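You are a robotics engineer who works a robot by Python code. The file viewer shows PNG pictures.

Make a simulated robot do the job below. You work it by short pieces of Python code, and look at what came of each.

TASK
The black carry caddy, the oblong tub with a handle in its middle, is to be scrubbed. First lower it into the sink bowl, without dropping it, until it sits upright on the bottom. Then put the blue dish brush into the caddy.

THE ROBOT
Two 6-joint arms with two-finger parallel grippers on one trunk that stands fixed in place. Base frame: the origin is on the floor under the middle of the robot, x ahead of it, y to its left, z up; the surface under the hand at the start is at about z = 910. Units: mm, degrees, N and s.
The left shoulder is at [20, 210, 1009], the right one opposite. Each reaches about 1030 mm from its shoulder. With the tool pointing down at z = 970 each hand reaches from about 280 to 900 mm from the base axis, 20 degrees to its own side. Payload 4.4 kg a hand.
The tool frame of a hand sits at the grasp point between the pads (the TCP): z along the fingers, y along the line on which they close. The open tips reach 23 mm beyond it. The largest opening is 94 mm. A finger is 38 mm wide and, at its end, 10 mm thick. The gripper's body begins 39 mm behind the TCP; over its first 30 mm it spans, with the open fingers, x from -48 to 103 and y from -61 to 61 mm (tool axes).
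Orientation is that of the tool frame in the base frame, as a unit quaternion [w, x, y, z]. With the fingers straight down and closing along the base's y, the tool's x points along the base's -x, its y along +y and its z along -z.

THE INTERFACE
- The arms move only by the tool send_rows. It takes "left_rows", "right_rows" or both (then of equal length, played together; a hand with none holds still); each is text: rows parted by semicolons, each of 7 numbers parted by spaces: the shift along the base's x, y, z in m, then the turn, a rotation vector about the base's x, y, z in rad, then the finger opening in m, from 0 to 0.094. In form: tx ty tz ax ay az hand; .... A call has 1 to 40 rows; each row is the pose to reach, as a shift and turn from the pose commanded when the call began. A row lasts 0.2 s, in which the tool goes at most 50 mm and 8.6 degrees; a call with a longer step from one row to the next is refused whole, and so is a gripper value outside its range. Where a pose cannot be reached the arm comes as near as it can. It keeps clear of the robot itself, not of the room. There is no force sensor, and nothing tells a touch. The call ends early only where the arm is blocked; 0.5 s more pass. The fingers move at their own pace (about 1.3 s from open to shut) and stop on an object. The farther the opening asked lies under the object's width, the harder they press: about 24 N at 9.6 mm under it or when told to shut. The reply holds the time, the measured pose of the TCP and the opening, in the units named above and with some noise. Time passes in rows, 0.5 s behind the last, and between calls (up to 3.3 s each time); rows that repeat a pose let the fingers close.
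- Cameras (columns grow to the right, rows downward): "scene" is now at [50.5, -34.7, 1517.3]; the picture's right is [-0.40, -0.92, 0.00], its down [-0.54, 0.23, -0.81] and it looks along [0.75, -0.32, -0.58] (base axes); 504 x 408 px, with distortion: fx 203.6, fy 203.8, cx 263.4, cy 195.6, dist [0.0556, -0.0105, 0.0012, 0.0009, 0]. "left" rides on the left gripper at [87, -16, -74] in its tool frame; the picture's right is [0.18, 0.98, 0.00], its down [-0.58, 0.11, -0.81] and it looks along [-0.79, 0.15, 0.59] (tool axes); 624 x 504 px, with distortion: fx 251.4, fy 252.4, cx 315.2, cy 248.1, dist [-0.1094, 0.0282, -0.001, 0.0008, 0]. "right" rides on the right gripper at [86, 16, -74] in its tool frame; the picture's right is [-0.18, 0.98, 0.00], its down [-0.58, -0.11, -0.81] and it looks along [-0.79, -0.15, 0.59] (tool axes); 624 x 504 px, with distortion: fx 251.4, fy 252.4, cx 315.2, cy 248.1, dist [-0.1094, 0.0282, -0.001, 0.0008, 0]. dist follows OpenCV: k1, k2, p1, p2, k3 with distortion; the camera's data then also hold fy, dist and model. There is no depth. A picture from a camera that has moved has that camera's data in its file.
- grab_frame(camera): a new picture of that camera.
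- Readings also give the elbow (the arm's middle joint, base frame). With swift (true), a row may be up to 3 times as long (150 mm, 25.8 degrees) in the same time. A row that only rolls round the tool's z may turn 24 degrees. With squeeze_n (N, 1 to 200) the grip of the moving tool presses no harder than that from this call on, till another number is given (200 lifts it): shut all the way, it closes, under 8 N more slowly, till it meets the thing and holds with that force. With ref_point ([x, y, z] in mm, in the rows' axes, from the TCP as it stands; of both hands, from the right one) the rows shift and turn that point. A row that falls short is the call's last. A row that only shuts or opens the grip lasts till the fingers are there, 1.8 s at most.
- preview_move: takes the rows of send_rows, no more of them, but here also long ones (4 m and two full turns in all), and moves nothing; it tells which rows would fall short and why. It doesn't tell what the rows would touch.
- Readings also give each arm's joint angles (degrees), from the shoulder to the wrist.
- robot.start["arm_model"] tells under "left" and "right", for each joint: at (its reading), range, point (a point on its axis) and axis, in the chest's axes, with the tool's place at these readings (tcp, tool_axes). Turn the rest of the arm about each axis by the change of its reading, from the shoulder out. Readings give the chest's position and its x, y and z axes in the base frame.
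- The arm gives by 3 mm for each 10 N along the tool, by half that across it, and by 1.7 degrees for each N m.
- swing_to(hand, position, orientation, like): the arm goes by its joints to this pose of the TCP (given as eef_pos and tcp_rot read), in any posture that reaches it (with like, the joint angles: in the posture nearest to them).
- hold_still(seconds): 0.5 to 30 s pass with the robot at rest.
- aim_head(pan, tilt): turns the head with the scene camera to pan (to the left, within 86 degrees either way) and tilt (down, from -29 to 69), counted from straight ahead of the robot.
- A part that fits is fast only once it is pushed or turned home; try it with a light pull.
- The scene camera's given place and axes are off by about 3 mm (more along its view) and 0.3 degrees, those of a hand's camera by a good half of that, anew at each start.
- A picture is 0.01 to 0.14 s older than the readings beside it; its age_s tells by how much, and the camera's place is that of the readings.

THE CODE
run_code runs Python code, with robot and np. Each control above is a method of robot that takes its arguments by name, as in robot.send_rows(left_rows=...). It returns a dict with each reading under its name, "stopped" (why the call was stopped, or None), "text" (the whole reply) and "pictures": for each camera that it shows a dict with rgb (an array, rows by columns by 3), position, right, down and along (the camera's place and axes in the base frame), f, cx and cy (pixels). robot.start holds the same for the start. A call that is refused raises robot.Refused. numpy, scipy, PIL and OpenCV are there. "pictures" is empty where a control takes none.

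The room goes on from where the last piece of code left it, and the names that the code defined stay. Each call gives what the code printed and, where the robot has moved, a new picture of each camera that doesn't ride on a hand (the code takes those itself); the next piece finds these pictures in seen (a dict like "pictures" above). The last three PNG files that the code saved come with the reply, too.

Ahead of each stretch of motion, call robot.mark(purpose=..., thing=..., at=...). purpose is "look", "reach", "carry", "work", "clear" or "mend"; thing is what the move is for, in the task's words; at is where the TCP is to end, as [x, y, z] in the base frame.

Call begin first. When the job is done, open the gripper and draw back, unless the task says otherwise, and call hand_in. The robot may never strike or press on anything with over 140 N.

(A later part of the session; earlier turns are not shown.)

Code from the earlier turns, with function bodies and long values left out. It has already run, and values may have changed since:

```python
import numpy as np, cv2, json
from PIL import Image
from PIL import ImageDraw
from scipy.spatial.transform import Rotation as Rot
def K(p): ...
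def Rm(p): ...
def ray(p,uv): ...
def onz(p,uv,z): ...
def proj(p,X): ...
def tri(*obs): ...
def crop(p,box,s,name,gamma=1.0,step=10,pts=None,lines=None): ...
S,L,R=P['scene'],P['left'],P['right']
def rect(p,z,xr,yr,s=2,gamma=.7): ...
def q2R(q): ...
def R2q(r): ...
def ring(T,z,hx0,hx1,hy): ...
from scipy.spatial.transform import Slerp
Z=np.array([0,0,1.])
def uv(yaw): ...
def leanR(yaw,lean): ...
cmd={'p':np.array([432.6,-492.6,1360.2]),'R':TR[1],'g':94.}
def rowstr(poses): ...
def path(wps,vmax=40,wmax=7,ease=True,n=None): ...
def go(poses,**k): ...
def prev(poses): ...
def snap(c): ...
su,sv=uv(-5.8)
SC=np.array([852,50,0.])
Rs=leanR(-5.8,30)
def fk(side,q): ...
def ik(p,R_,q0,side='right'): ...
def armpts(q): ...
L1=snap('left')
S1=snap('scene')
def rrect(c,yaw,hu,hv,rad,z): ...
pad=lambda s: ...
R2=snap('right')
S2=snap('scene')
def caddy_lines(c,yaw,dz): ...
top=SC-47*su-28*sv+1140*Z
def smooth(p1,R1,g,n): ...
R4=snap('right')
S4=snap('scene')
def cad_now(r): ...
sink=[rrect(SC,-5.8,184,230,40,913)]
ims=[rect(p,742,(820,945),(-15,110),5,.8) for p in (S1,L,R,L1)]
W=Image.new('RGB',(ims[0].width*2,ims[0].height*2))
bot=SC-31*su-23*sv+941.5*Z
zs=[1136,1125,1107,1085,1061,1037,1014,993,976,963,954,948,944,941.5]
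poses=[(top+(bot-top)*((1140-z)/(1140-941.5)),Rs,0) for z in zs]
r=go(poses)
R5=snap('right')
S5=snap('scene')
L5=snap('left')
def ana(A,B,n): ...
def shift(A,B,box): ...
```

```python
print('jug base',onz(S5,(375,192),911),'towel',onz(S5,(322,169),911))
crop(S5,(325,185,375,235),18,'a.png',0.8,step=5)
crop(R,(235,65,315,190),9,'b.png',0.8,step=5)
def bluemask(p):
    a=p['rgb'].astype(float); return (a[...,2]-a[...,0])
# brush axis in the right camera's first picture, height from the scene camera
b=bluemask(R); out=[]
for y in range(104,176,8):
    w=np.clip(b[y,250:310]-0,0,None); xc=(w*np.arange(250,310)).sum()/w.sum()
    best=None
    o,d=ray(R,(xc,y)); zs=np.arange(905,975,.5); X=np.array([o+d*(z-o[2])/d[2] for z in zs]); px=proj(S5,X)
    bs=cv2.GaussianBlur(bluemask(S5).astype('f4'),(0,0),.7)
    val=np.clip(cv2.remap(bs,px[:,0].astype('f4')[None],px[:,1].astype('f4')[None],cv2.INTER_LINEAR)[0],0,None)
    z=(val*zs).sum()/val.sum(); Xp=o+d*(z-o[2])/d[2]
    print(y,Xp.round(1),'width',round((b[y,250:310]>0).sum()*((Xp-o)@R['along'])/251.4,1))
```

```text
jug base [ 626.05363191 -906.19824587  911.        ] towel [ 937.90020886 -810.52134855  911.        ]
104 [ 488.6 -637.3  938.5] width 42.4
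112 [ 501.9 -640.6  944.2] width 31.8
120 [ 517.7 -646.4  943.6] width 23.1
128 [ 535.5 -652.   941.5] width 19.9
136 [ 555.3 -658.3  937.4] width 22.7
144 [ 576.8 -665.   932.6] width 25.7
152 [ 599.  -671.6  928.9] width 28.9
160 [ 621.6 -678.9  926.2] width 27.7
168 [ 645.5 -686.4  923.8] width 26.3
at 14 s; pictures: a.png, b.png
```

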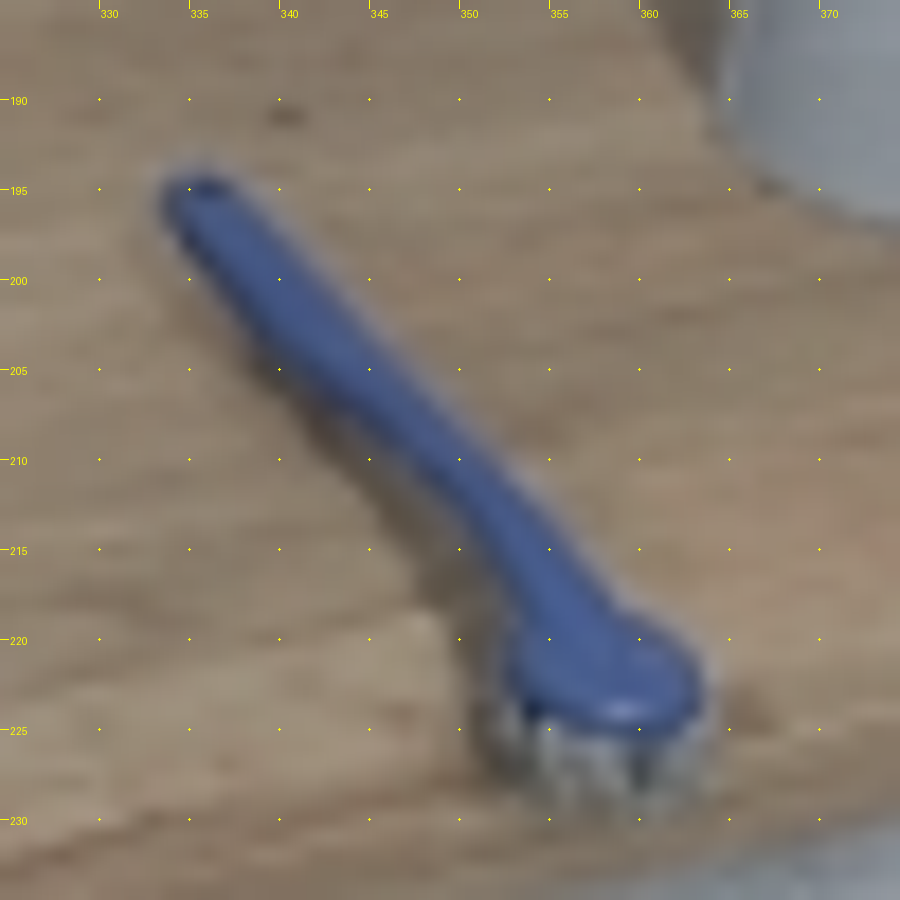

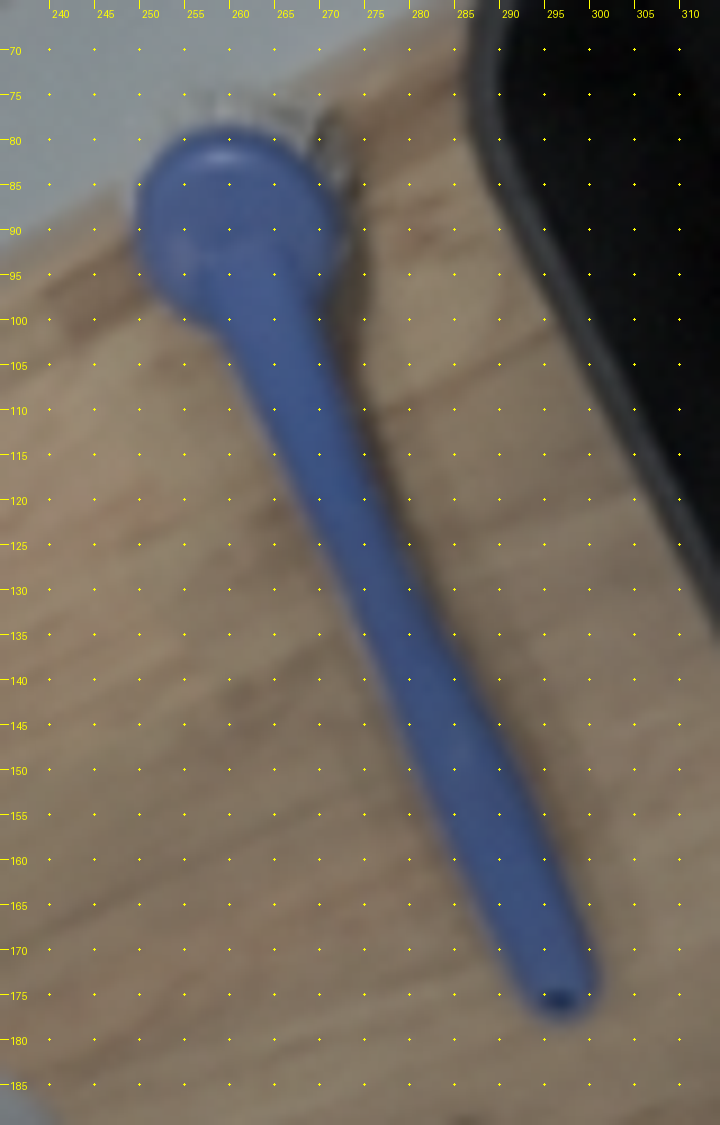

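```python
Rb=leanR(72.4,11); bz=Rb.apply([0,0,1]); B=np.array([606,-674,939.])
preb=B-75*bz
sz=Rs.apply([0,0,1])
p1=bot-70*sz-6*su
robot.mark(purpose='clear',thing='black carry caddy',at=p1.round().tolist())
rest=path([(p1,Rs,40),(np.array([755,-170,1075.]),Slerp([0,1],Rot.concatenate([Rs,Rb]))(.22),44),(np.array([645,-560,1075.]),Slerp([0,1],Rot.concatenate([Rs,Rb]))(.85),50),(preb,Rb,50)],vmax=42,wmax=7)
rest=[(p,R_,max(g,38)) for p,R_,g in rest]
poses=[(bot,Rs,38)]+rest
q=r['right_joint angles']; spout=np.array([[902,46,z] for z in range(1113,1300,5)])
for p,R_,g in poses[::2]:
    q,e=ik(p,R_,q); o,pts,axs=armpts(q); print(p.round(),q.round(),round(e,1),round(min(np.linalg.norm(v[:,None]-spout,axis=2).min() for v in o.values())-14))
print(len(poses)); prev(poses)
```

```text
[819.  30. 942.] [-17.  68.   0.  43.  10.  63. 109.] 0.0 43
[814.  11. 983.] [-17.  64.   0.  44.   9.  66. 109.] 0.0 33
[ 797.  -42. 1031.] [-15.  58.   0.  48.   9.  71. 103.] 0.0 58
[ 773. -115. 1066.] [-12.  52.   0.  53.   8.  75.  93.] 0.0 123
[ 749. -190. 1075.] [-7. 47.  0. 57.  6. 79. 82.] 0.0 197
[ 726. -266. 1075.] [-3. 44.  0. 60.  3. 83. 69.] 0.0 270
[ 703. -344. 1075.] [ 2. 42.  0. 61. -1. 86. 55.] 0.0 339
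[ 681. -422. 1075.] [ 8. 40.  0. 60. -6. 89. 41.] 0.0 410
[ 660. -499. 1075.] [ 13.  40.   0.  58. -11.  91.  27.] 0.0 480
[ 642. -572. 1074.] [ 18.  41.   0.  54. -15.  92.  13.] 0.0 549
[ 627. -641. 1039.] [ 23.  44.   0.  51. -18.  90.   1.] 0.0 616
[ 620. -678. 1013.] [ 26.  46.   0.  49. -20.  88.  -6.] 0.0 647
23
every row is in reach
at 14 s; pictures: scene
```

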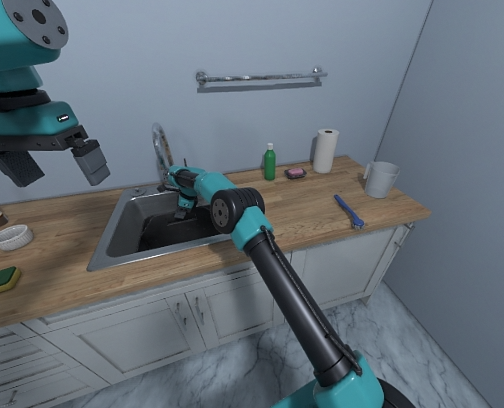

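```python
robot.mark(purpose='clear',thing='black carry caddy',at=poses[4][0].round().tolist())
r=go(poses[:5])
R6=snap('right')
robot.mark(purpose='reach',thing='blue dish brush',at=B.round().tolist())
r=go(poses[5:])
R7=snap('right'); S7=snap('scene'); L7=snap('left')
cadl=caddy_lines(bot+3.5*sv,-5.8,943-1112.3)
crop(R6,(0,0,624,360),2,'a.png',0.55,step=20,lines=cadl[::2])
axis=np.array([[535.5,-652,941.5],[555.3,-658.3,937.4],[576.8,-665,932.6],[599,-671.6,928.9],[621.6,-678.9,926.2],[645.5,-686.4,923.8]])
crop(R7,(150,0,480,300),4,'b.png',0.8,step=20,pts=axis)
crop(S7,(80,110,280,280),6,'c.png',0.6,lines=cadl[::2])
```

```text
stopped None t 16.4 pos [797.3, -42.3, 1031.4] err [ 0.1 -0.1 -0. ] rot err [ 0.01 -0.28 -0.13] gap 41.0 joints [-15.2, 57.6, 0.0, 48.9, 8.8, 70.0, 103.1] elbow [418.4, -183.4, 1249.8]
stopped None t 20.4 pos [618.2, -678.7, 1012.5] err [-1.4 -0.4 -0.1] rot err [ 0.17  0.13 -0.11] gap 49.1 joints [26.6, 46.2, 0.0, 48.0, -19.4, 88.3, -6.0] elbow [347.0, -466.6, 1228.6]
at 20 s; pictures: scene, a.png, b.png, c.png
```

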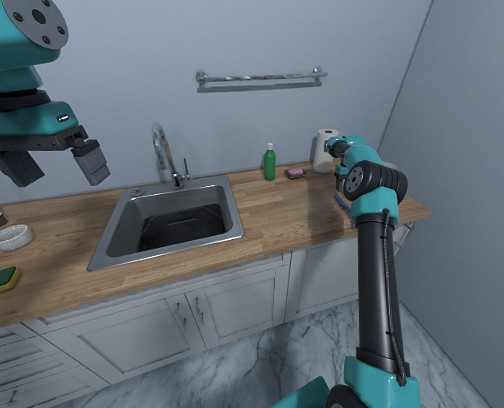

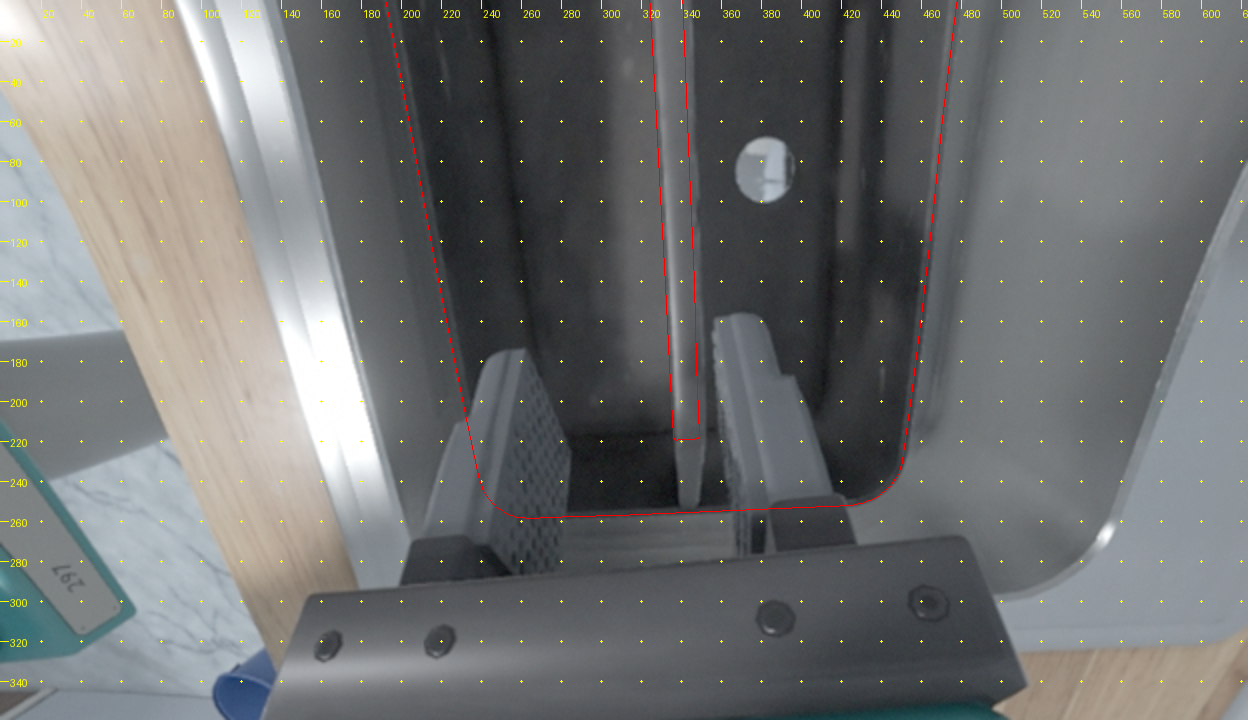

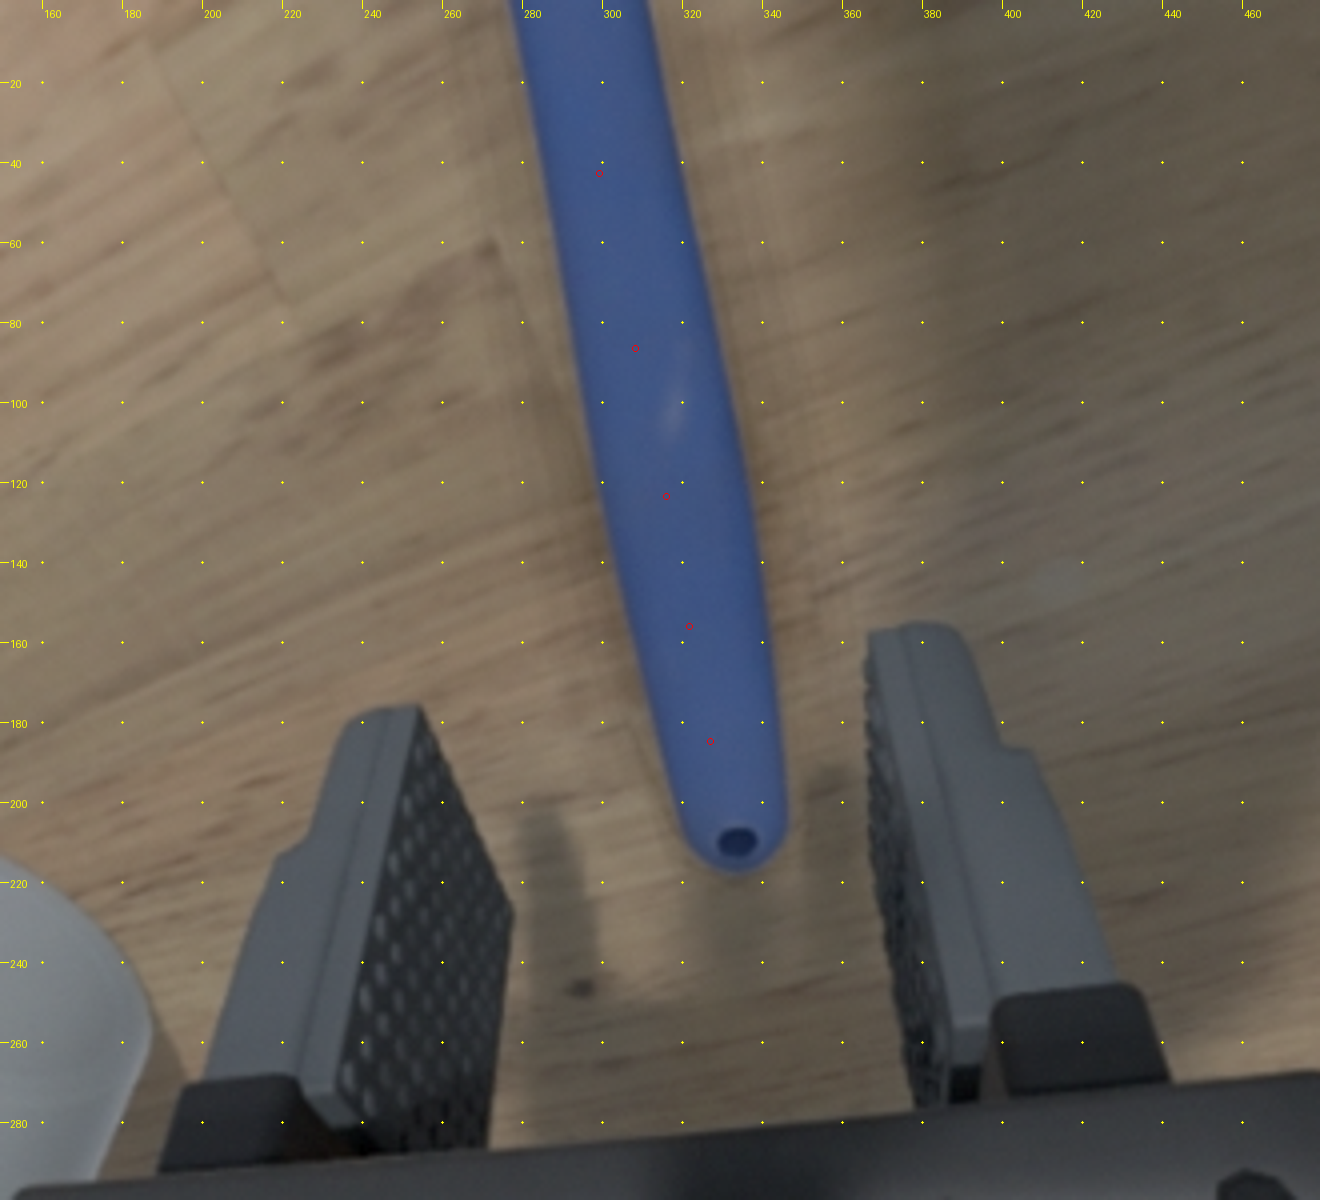

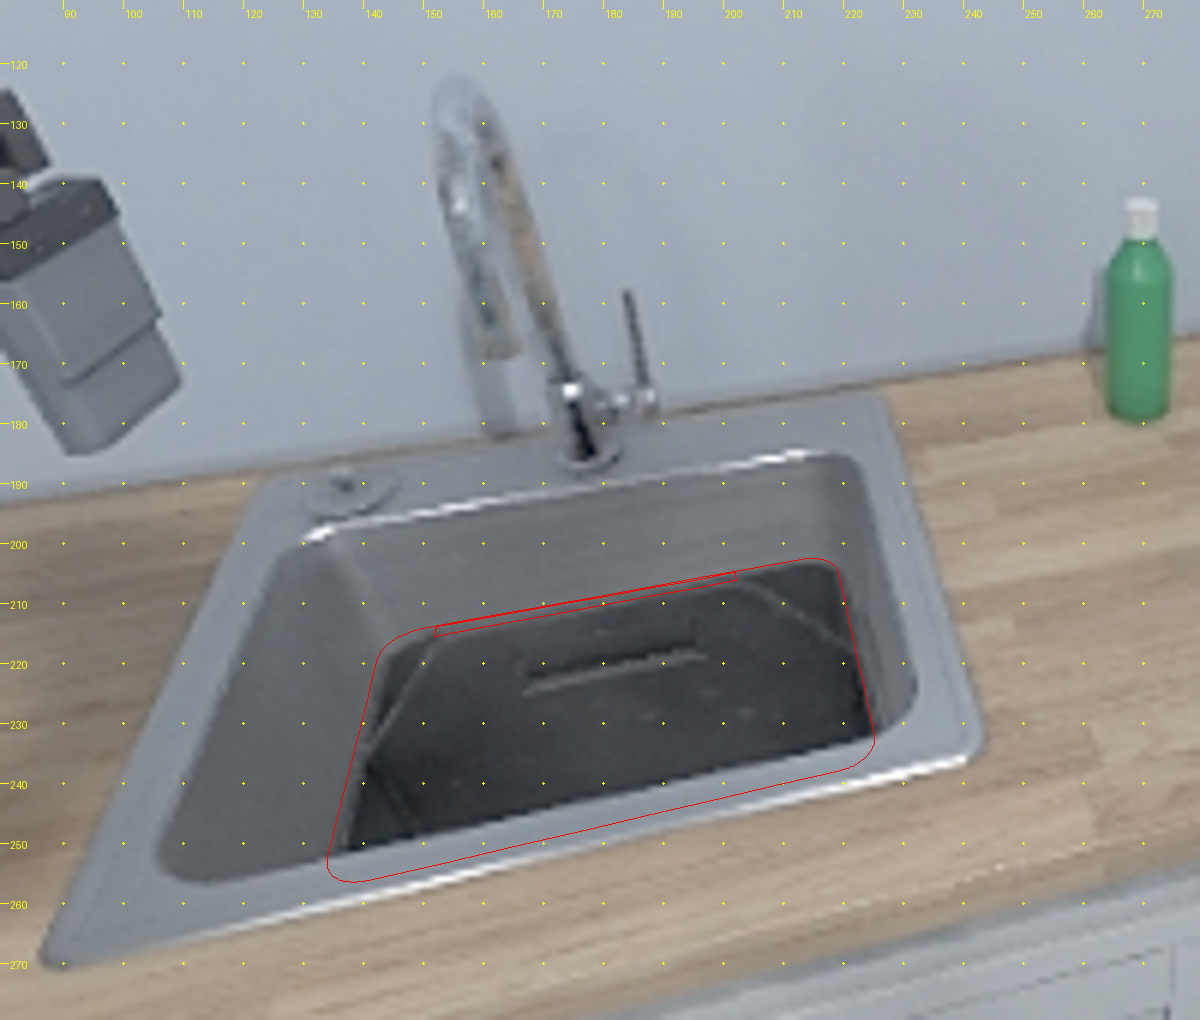

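```python
print('hole',tri((R,(296.7,175.7)),(R7,(333.8,210))),tri((S5,(335.7,195)),(R,(296.7,175.7)),(R7,(333.8,210))))
print('knot',tri((R,(286,189.8)),(R7,(295,246.5))),tri((S5,(340.3,191)),(R,(286,189.8)),(R7,(295,246.5))))
print('mark',tri((R,(261,141.5)),(R7,(271,61.5))))
b7=bluemask(R7)
for y,z in [(20,938),(60,933),(100,929),(120,927),(140,925),(180,922)]:
    xs=np.where(b7[y,260:360]>15)[0]+260
    a,c=onz(R7,(xs.min()-.5,y),z),onz(R7,(xs.max()+.5,y),z); print(y,((a+c)/2).round(1),round(abs((a-c)@Rb.apply([0,1,0])),1))
# compartment outline from the picture taken on the way out
def rectf(p,z,ur,vr,s=3,gamma=.5):
    us=np.arange(ur[1],ur[0],-1/s); vs=np.arange(vr[1],vr[0],-1/s); V,U=np.meshgrid(vs,us)
    pts=SC+U[...,None]*su+V[...,None]*sv+z*Z; px=proj(p,pts.reshape(-1,3)).reshape(*U.shape,2).astype('f4')
    a=cv2.remap(p['rgb'],px[...,0],px[...,1],cv2.INTER_CUBIC); im=Image.fromarray(((a/255.)**gamma*255).astype('u1')); d=ImageDraw.Draw(im)
    for u_ in range(int(np.ceil(ur[0]/20))*20,ur[1],20):
        d.text((2,(ur[1]-u_)*s-5),str(u_),fill='yellow')
        for v_ in range(int(np.ceil(vr[0]/20))*20,vr[1],20):
            a_,b_=(vr[1]-v_)*s,(ur[1]-u_)*s; d.ellipse([a_-1,b_-1,a_+1,b_+1],fill='yellow')
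    for v_ in range(int(np.ceil(vr[0]/20))*20,vr[1],20): d.text(((vr[1]-v_)*s-8,2),str(v_),fill='yellow')
    return im
rectf(R6,862,(-200,120),(-240,100)).save('a.png'); rectf(R6,745,(-200,120),(-240,160)).save('b.png'); rectf(R5,745,(-200,120),(-240,160)).save('c.png')
```

```text
hole (array([ 661.7, -688.8,  934.8]), [0.6, 0.6]) (array([ 668.5, -692.4,  924.3]), [1.0, 1.7, 0.8])
knot (array([ 683.7, -738.3,  933.2]), [0.1, 0.1]) (array([ 698.2, -749.2,  913.5]), [1.6, 1.7, 0.1])
mark (array([ 547.5, -685. ,  945.8]), [12.7, 12.7])
20 [ 546.5 -654.   938. ] 17.6
60 [ 564.2 -659.2  933. ] 20.1
100 [ 585.5 -665.9  929. ] 22.9
120 [ 597.7 -669.9  927. ] 24.8
140 [ 611.4 -674.   925. ] 24.9
180 [ 642.9 -684.   922. ] 24.9
at 20 s; pictures: a.png, b.png, c.png
```

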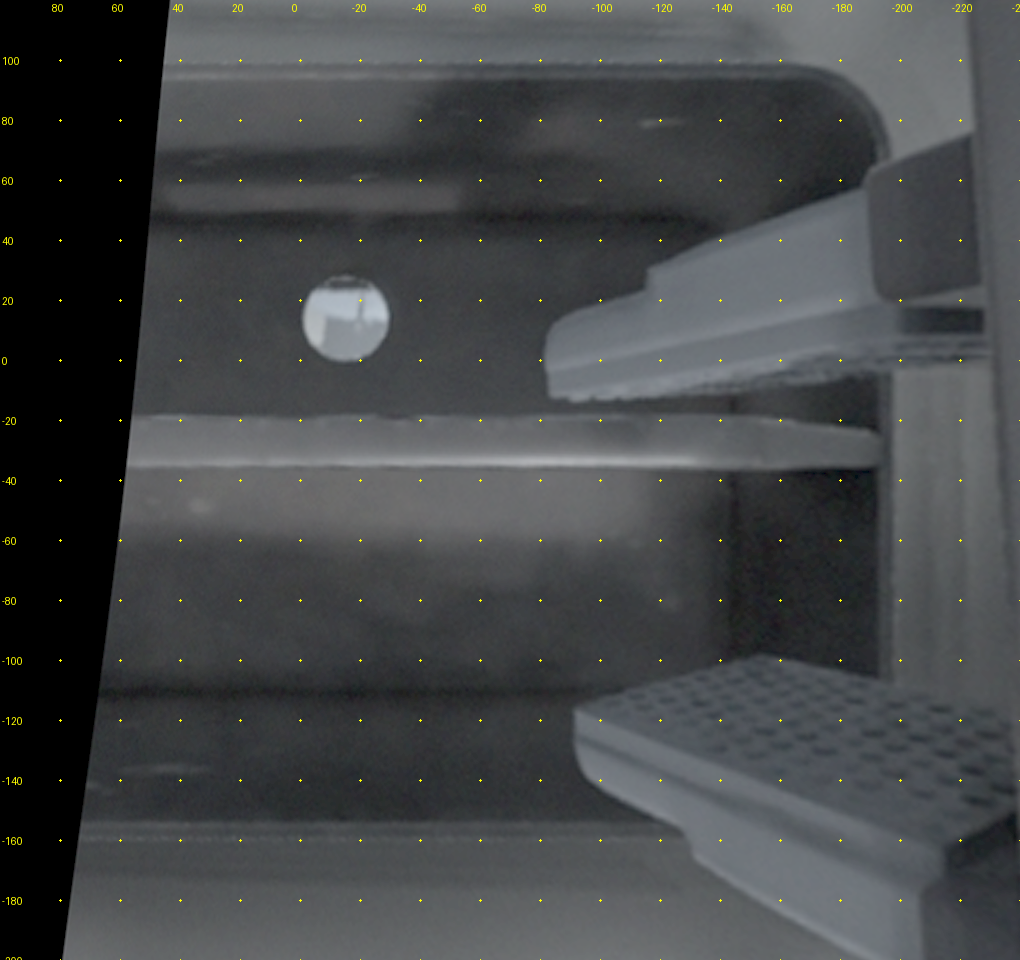

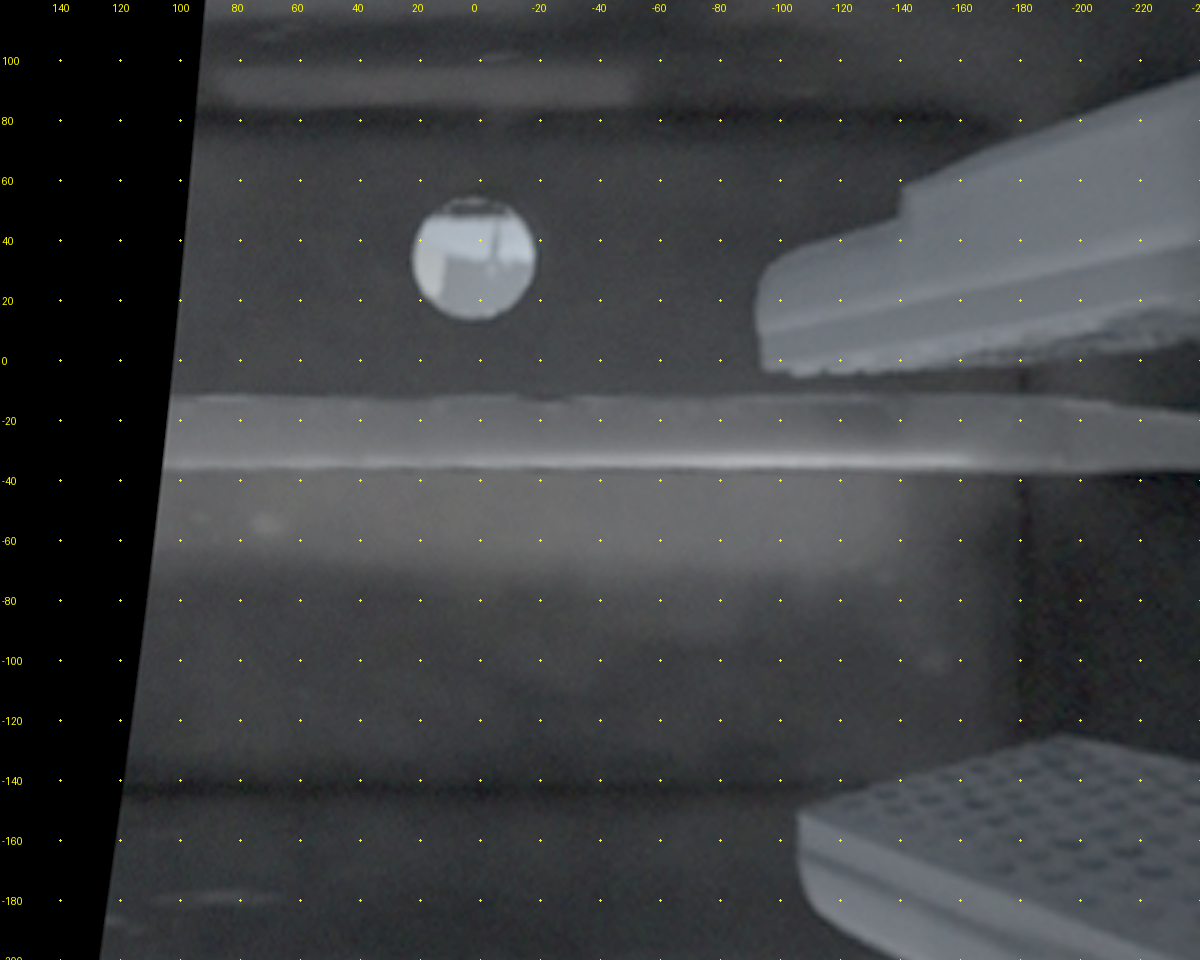

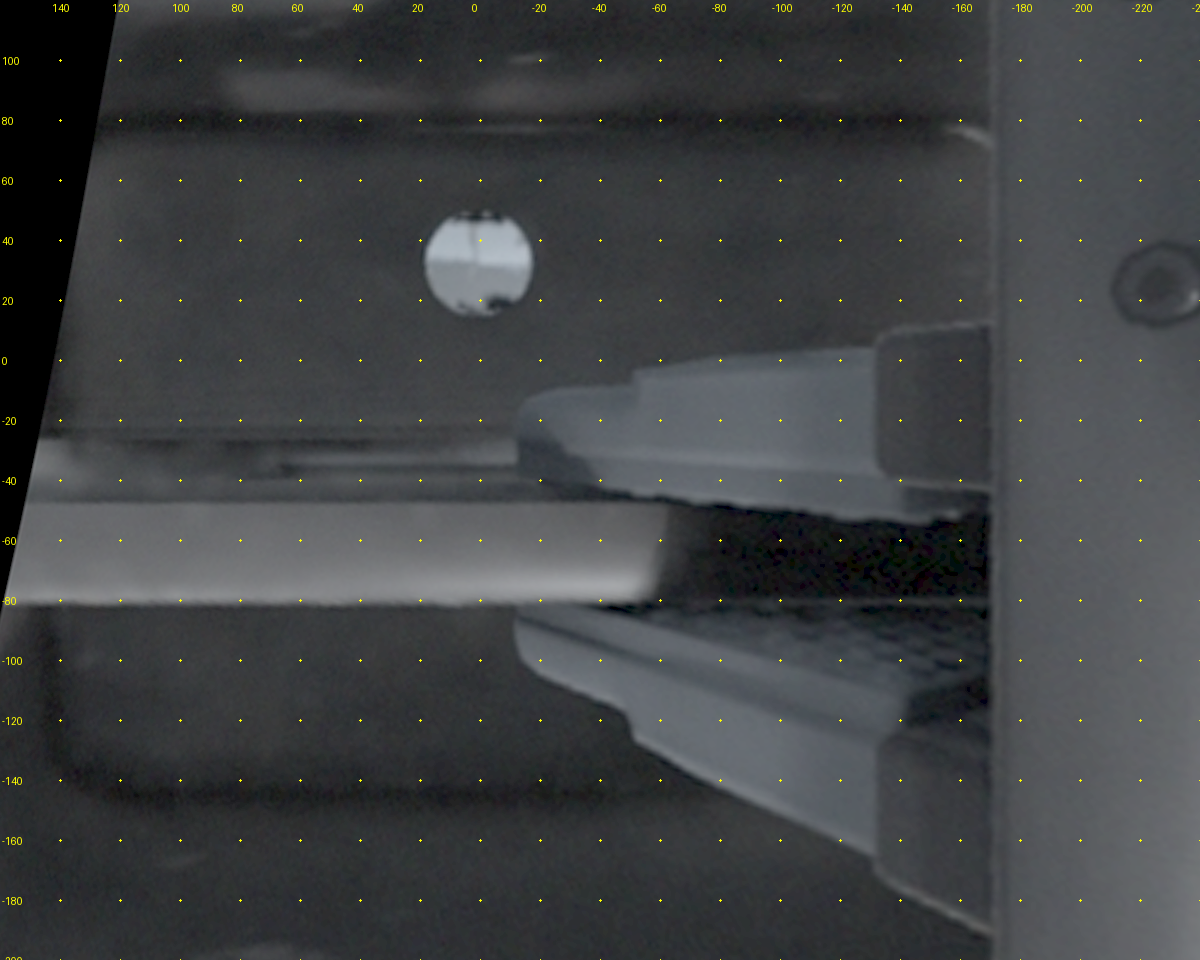

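```python
B=np.array([610.5,-675,938.7])
robot.mark(purpose='reach',thing='blue dish brush',at=B.round().tolist())
poses=path([(B,Rb,44)],vmax=24)+[(B,Rb,0)]
r=go(poses)
R8=snap('right'); S8=snap('scene')
crop(R8,(150,0,480,300),4,'b.png',0.8,step=20)
crop(S8,(300,120,420,250),7,'c.png',0.7)
```

```text
stopped None t 22.7 pos [609.8, -674.5, 938.0] err [-0.7  0.5 -0.7] rot err [-0.01  0.26  0.27] gap 24.3 joints [28.3, 46.8, 0.0, 57.9, -20.1, 78.0, -4.4] elbow [344.1, -471.0, 1223.5]
at 23 s; pictures: scene, b.png, c.png
```

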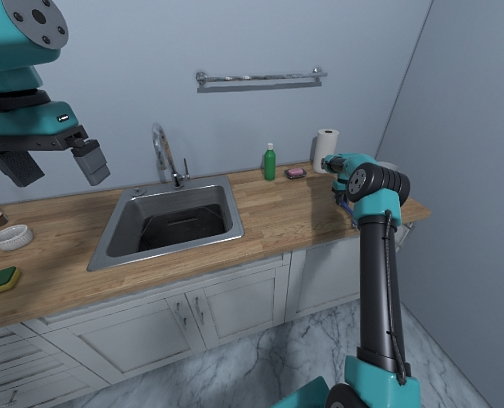

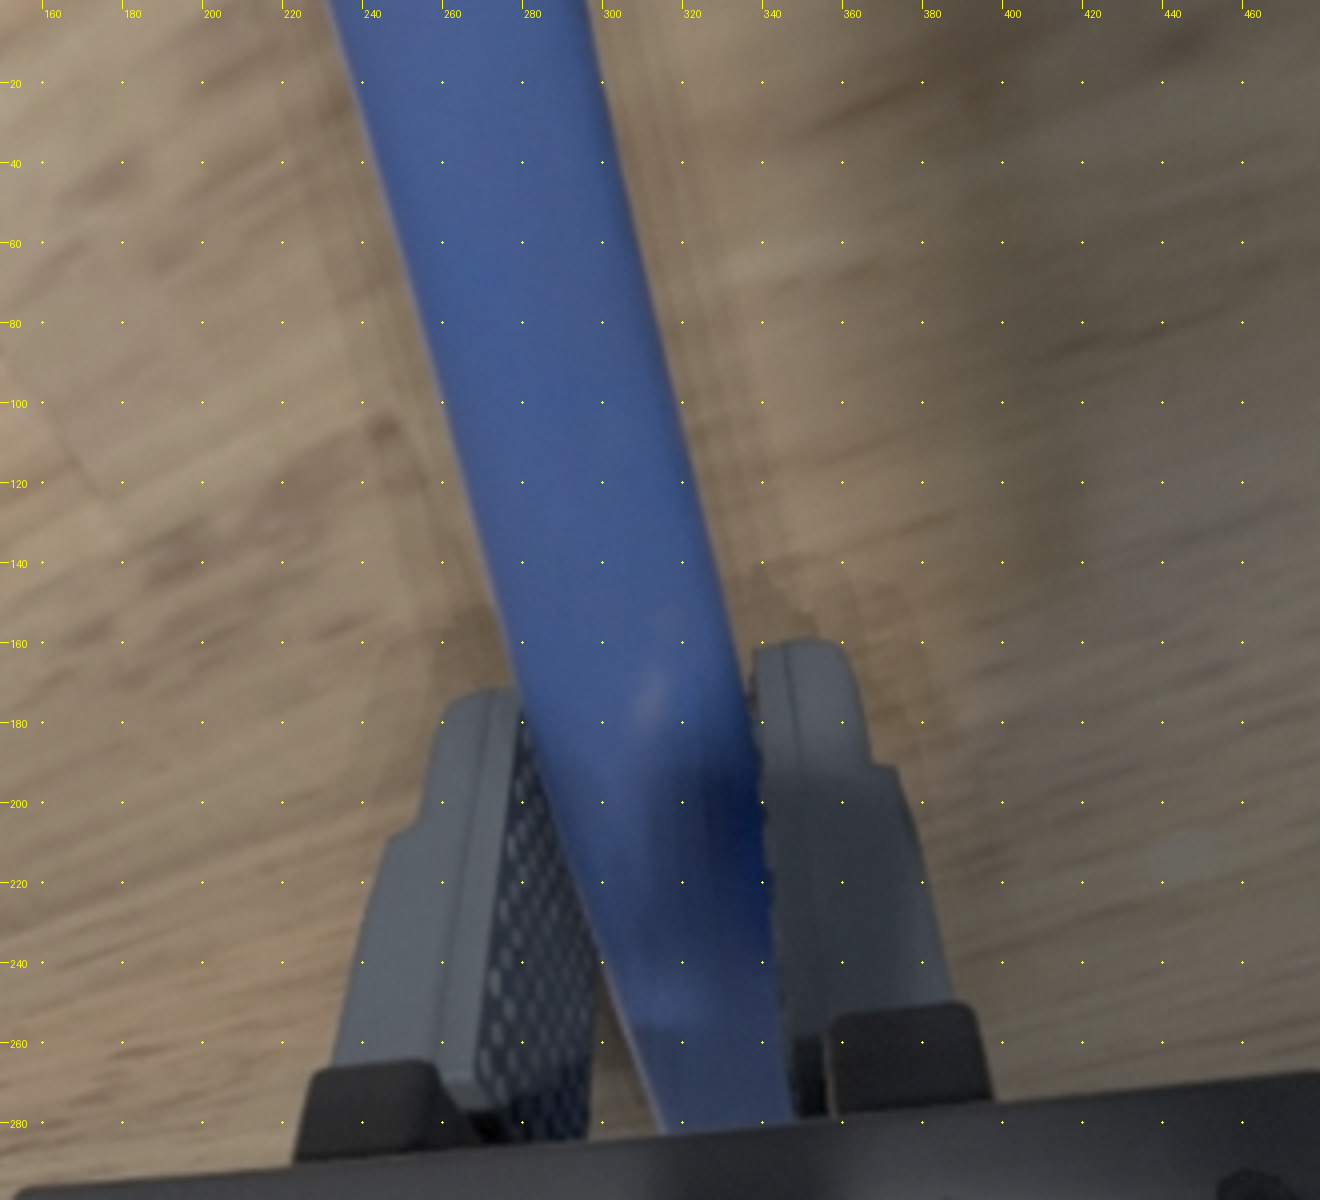

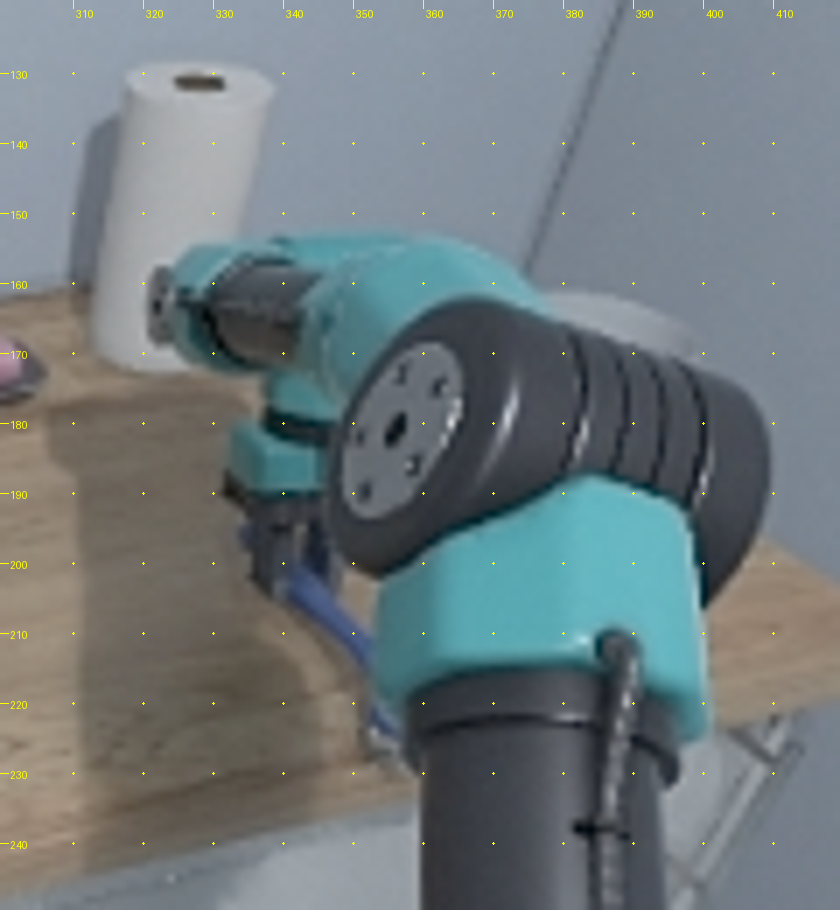

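```python
def wrist_rings(q,ts=(-70,-40,30,105),rad=50):
    pts,axs,tcp,Rt=fk('right',q); w=pts[5]; a=axs[5]; f=axs[4]; b=np.cross(a,f); th=np.linspace(0,2*np.pi,30)
    out=[np.array([w+t*a+rad*(np.cos(k)*f+np.sin(k)*b) for k in th]) for t in ts]
    out.append(np.array([w-100*a,w+111*a]))
    out+=[np.array([w+71*a-s*f+42*(np.cos(k)*a+np.sin(k)*b) for k in th]) for s in (70,150)]
    return out
crop(S4,(130,95,230,195),9,'a.png',0.7,lines=wrist_rings([-22.0,63.4,0,24.6,8.1,85.6,117.0]))
crop(L5,(200,190,330,290),8,'b.png',0.7,lines=wrist_rings([-17.3,68.1,0,43.1,9.4,63.5,108.7]))
crop(S2,(275,105,385,200),9,'c.png',0.7,lines=wrist_rings([9.9,21.1,0,86.7,10.6,71.0,82.4]))
```

```text
at 23 s; pictures: a.png, b.png, c.png
```

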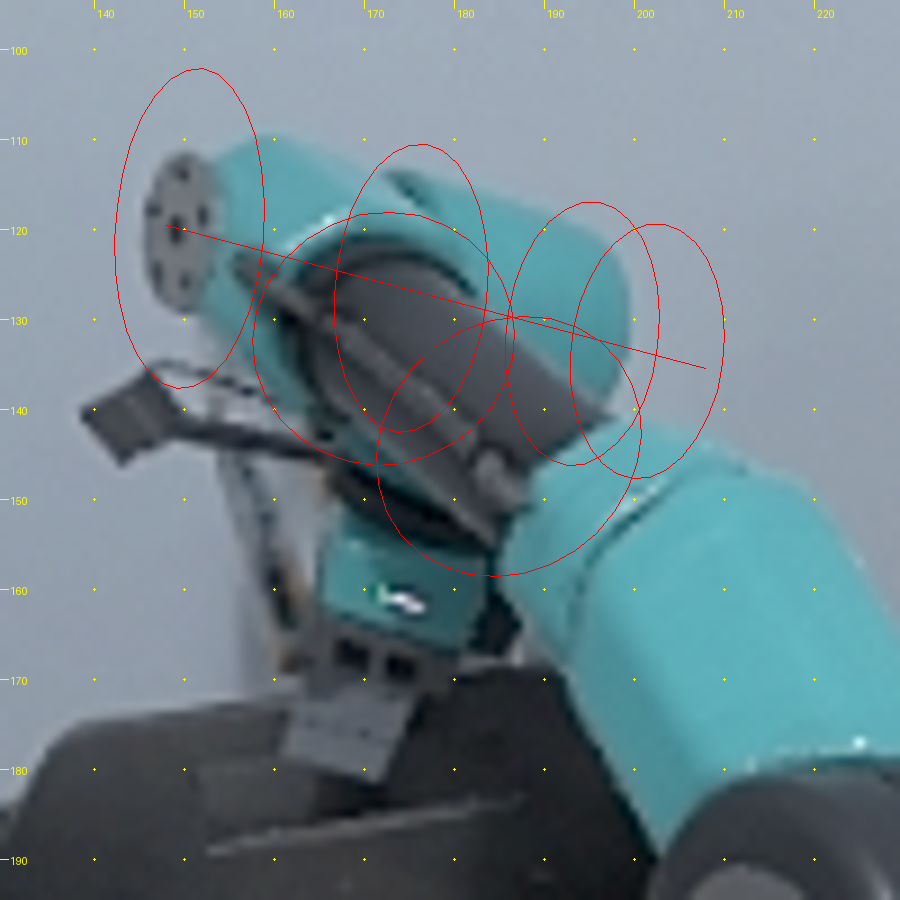

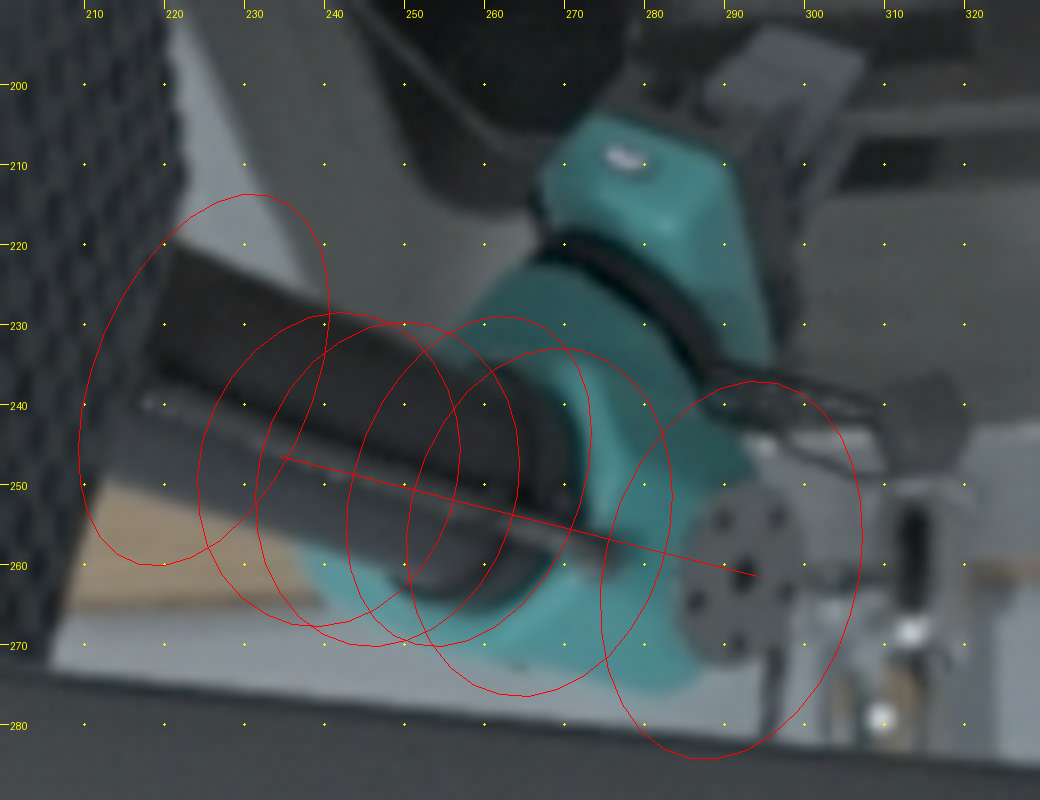

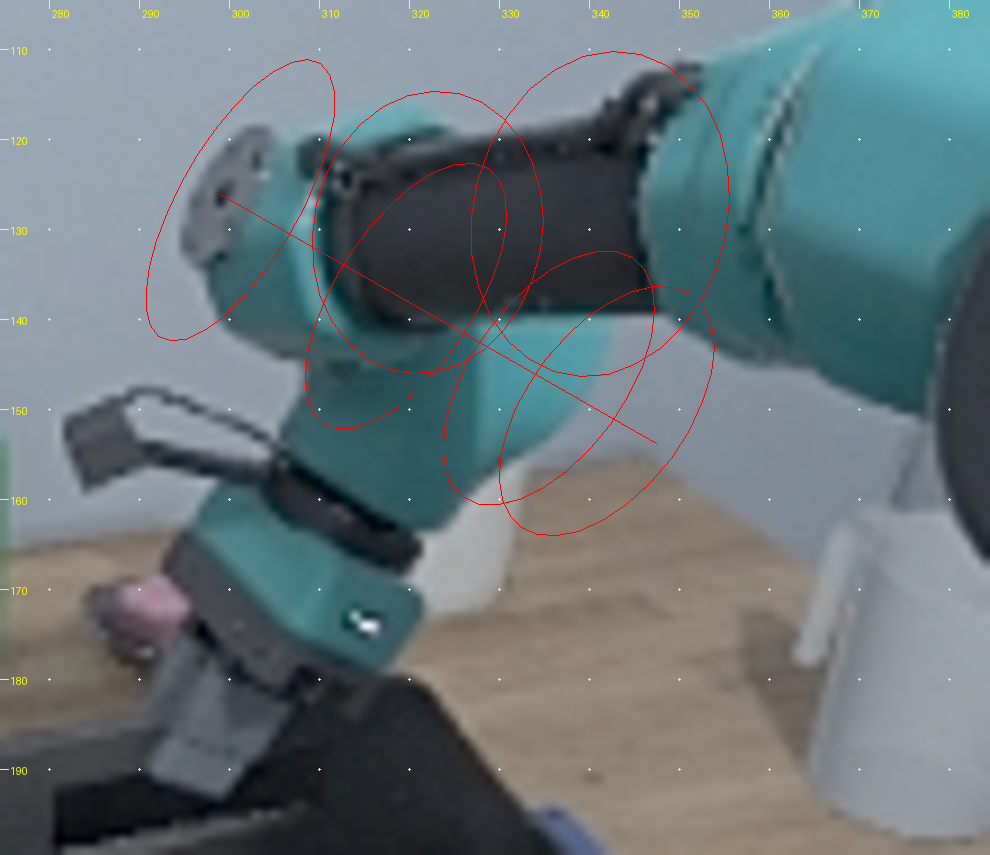

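```python
Rp=Rot.from_rotvec(-np.radians(3)*sv)*leanR(-5.8,8)
print('tool z in sink frame',Rp.apply([0,0,1])@np.array([su,sv,Z]).T)
place=SC-92*su-78*sv+782.5*Z
hover=SC-96*su-78*sv+935*Z
sl=Slerp([0,1],Rot.concatenate([Rb,Rp]))
poses=path([(B+np.array([2,8,55]),sl(0.01),0),(np.array([660,-470,1040.]),sl(.42),0),(np.array([735,-150,1030.]),sl(.95),0),(hover+55*Z-10*sv,Rp,0),(hover,Rp,0)],vmax=38,wmax=6.5)
brush_t=Rb.inv().apply(np.array([[440,-617,911],[458,-623,911],[458,-623,952],[672,-694,911],[451,-645,911],[465,-601,911]])-np.array([609.8,-674.5,938]))
q=r['right_joint angles']
for p,R_,g in poses[::2]+[(place,Rp,0)]:
    q,e=ik(p,R_,q); hb=p+R_.apply(brush_t[0]); print(p.round(),q.round(),round(e,1),'head u,v,z',((hb-SC)@np.array([su,sv,Z]).T).round())
print(len(poses)); prev(poses+[(place,Rp,0)])
pts,axs,tcp,Rt=fk('right',q); F=np.array([su,sv,Z]).T
for ring_ in wrist_rings(q,(-45,30,108),43):
    a=(ring_-SC)@F; print(a.min(0).round(),a.max(0).round())
```

```text
tool z in sink frame [ 0.05182663  0.1391731  -0.98891094]
[ 611. -674.  954.] [ 28.  46.   0.  57. -20.  79.  -4.] 0.0 head u,v,z [-342. -705.  927.]
[ 614. -659. 1002.] [ 26.  43.   0.  56. -19.  83.   0.] 0.0 head u,v,z [-336. -677.  974.]
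[ 629. -598. 1025.] [ 21.  40.   0.  62. -16.  82.  16.] 0.0 head u,v,z [-314. -582.  996.]
[ 650. -513. 1038.] [ 14.  37.   0.  69. -14.  78.  35.] 0.0 head u,v,z [-282. -466. 1007.]
[ 668. -438. 1040.] [  8.  37.   0.  73. -13.  73.  51.] 0.0 head u,v,z [-248. -367. 1007.]
[ 687. -366. 1039.] [  3.  37.   0.  76. -13.  70.  66.] 0.0 head u,v,z [-213. -277. 1005.]
[ 706. -294. 1037.] [ -3.  39.   0.  76. -13.  66.  81.] 0.0 head u,v,z [-175. -192. 1002.]
[ 722. -223. 1034.] [ -8.  42.   0.  76. -13.  64.  96.] 0.0 head u,v,z [-138. -110.  998.]
[ 735. -152. 1030.] [-13.  45.   0.  75. -14.  61. 111.] 0.0 head u,v,z [-104.  -35.  994.]
[ 744.  -70. 1015.] [-19.  50.   0.  72. -15.  60. 119.] 0.0 head u,v,z [-96.  47. 979.]
[748. -24. 979.] [-21.  54.   0.  71. -15.  57. 124.] 0.0 head u,v,z [-91.  94. 943.]
[749. -18. 935.] [-20.  57.   0.  72. -16.  53. 125.] 0.0 head u,v,z [-91. 100. 899.]
[753. -18. 782.] [-16.  68.   0.  74. -20.  41. 127.] 0.0 head u,v,z [-87. 100. 746.]
23
every row is in reach
[-108. -164.  911.] [ -40. -112.  997.]
[-154. -105.  917.] [ -85.  -53. 1003.]
[-200.  -43.  923.] [-132.    9. 1009.]
[-168. -182.  950.] [-41. -14. 966.]
[-218. -117.  979.] [-148.  -44. 1041.]
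[-262. -156. 1033.] [-193.  -83. 1095.]
at 23 s; pictures: scene
```

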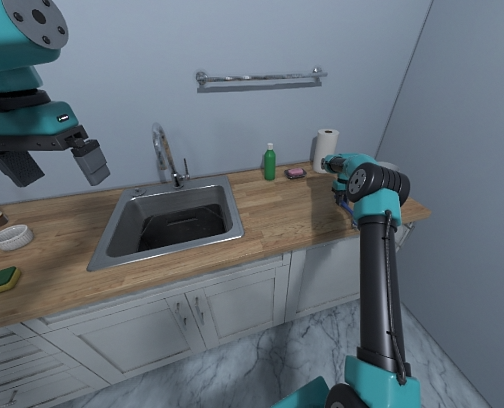

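```python
Rp=Rot.from_rotvec(-np.radians(4.5)*sv)*leanR(-5.8,8)
place=SC-90.5*su-90*sv+782.5*Z
hover=SC-96*su-90*sv+915*Z
sl=Slerp([0,1],Rot.concatenate([Rb,Rp]))
poses=path([(B+np.array([2,8,55]),sl(0.01),0),(np.array([660,-470,1040.]),sl(.42),0),(np.array([733,-160,1030.]),sl(.95),0),(hover+70*Z-10*sv-3*su,Rp,0),(hover,Rp,0)],vmax=38,wmax=6.5)
robot.mark(purpose='carry',thing='blue dish brush',at=place.round().tolist())
r=go(poses)
R9=snap('right'); S9=snap('scene'); L9=snap('left')
Tm=(np.array(r['right_eef_pos']),q2R(r['right_tcp_rot']))
bt=Tm[0]+Tm[1].apply(brush_t)
crop(R9,(0,0,624,400),2,'a.png',0.5,step=20,lines=cadl[::2])
crop(L9,(180,100,440,300),5,'b.png',0.6,pts=bt)
crop(S9,(100,140,280,280),7,'c.png',0.6,pts=bt)
for box in [(235,40,330,80),(300,150,335,180)]: print(shift(R8,R9,box))
```

```text
stopped None t 27.7 pos [747.4, -30.0, 916.1] err [ 0.  -0.2  1.1] rot err [0.02 0.01 0.2 ] gap 24.3 joints [-19.1, 56.5, 0.0, 75.6, -18.1, 48.6, 125.6] elbow [410.7, -159.0, 1265.6]
(array([ 8., -8.]), -0.21)
(array([1., 8.]), 0.66)
at 28 s; pictures: scene, a.png, b.png, c.png
```

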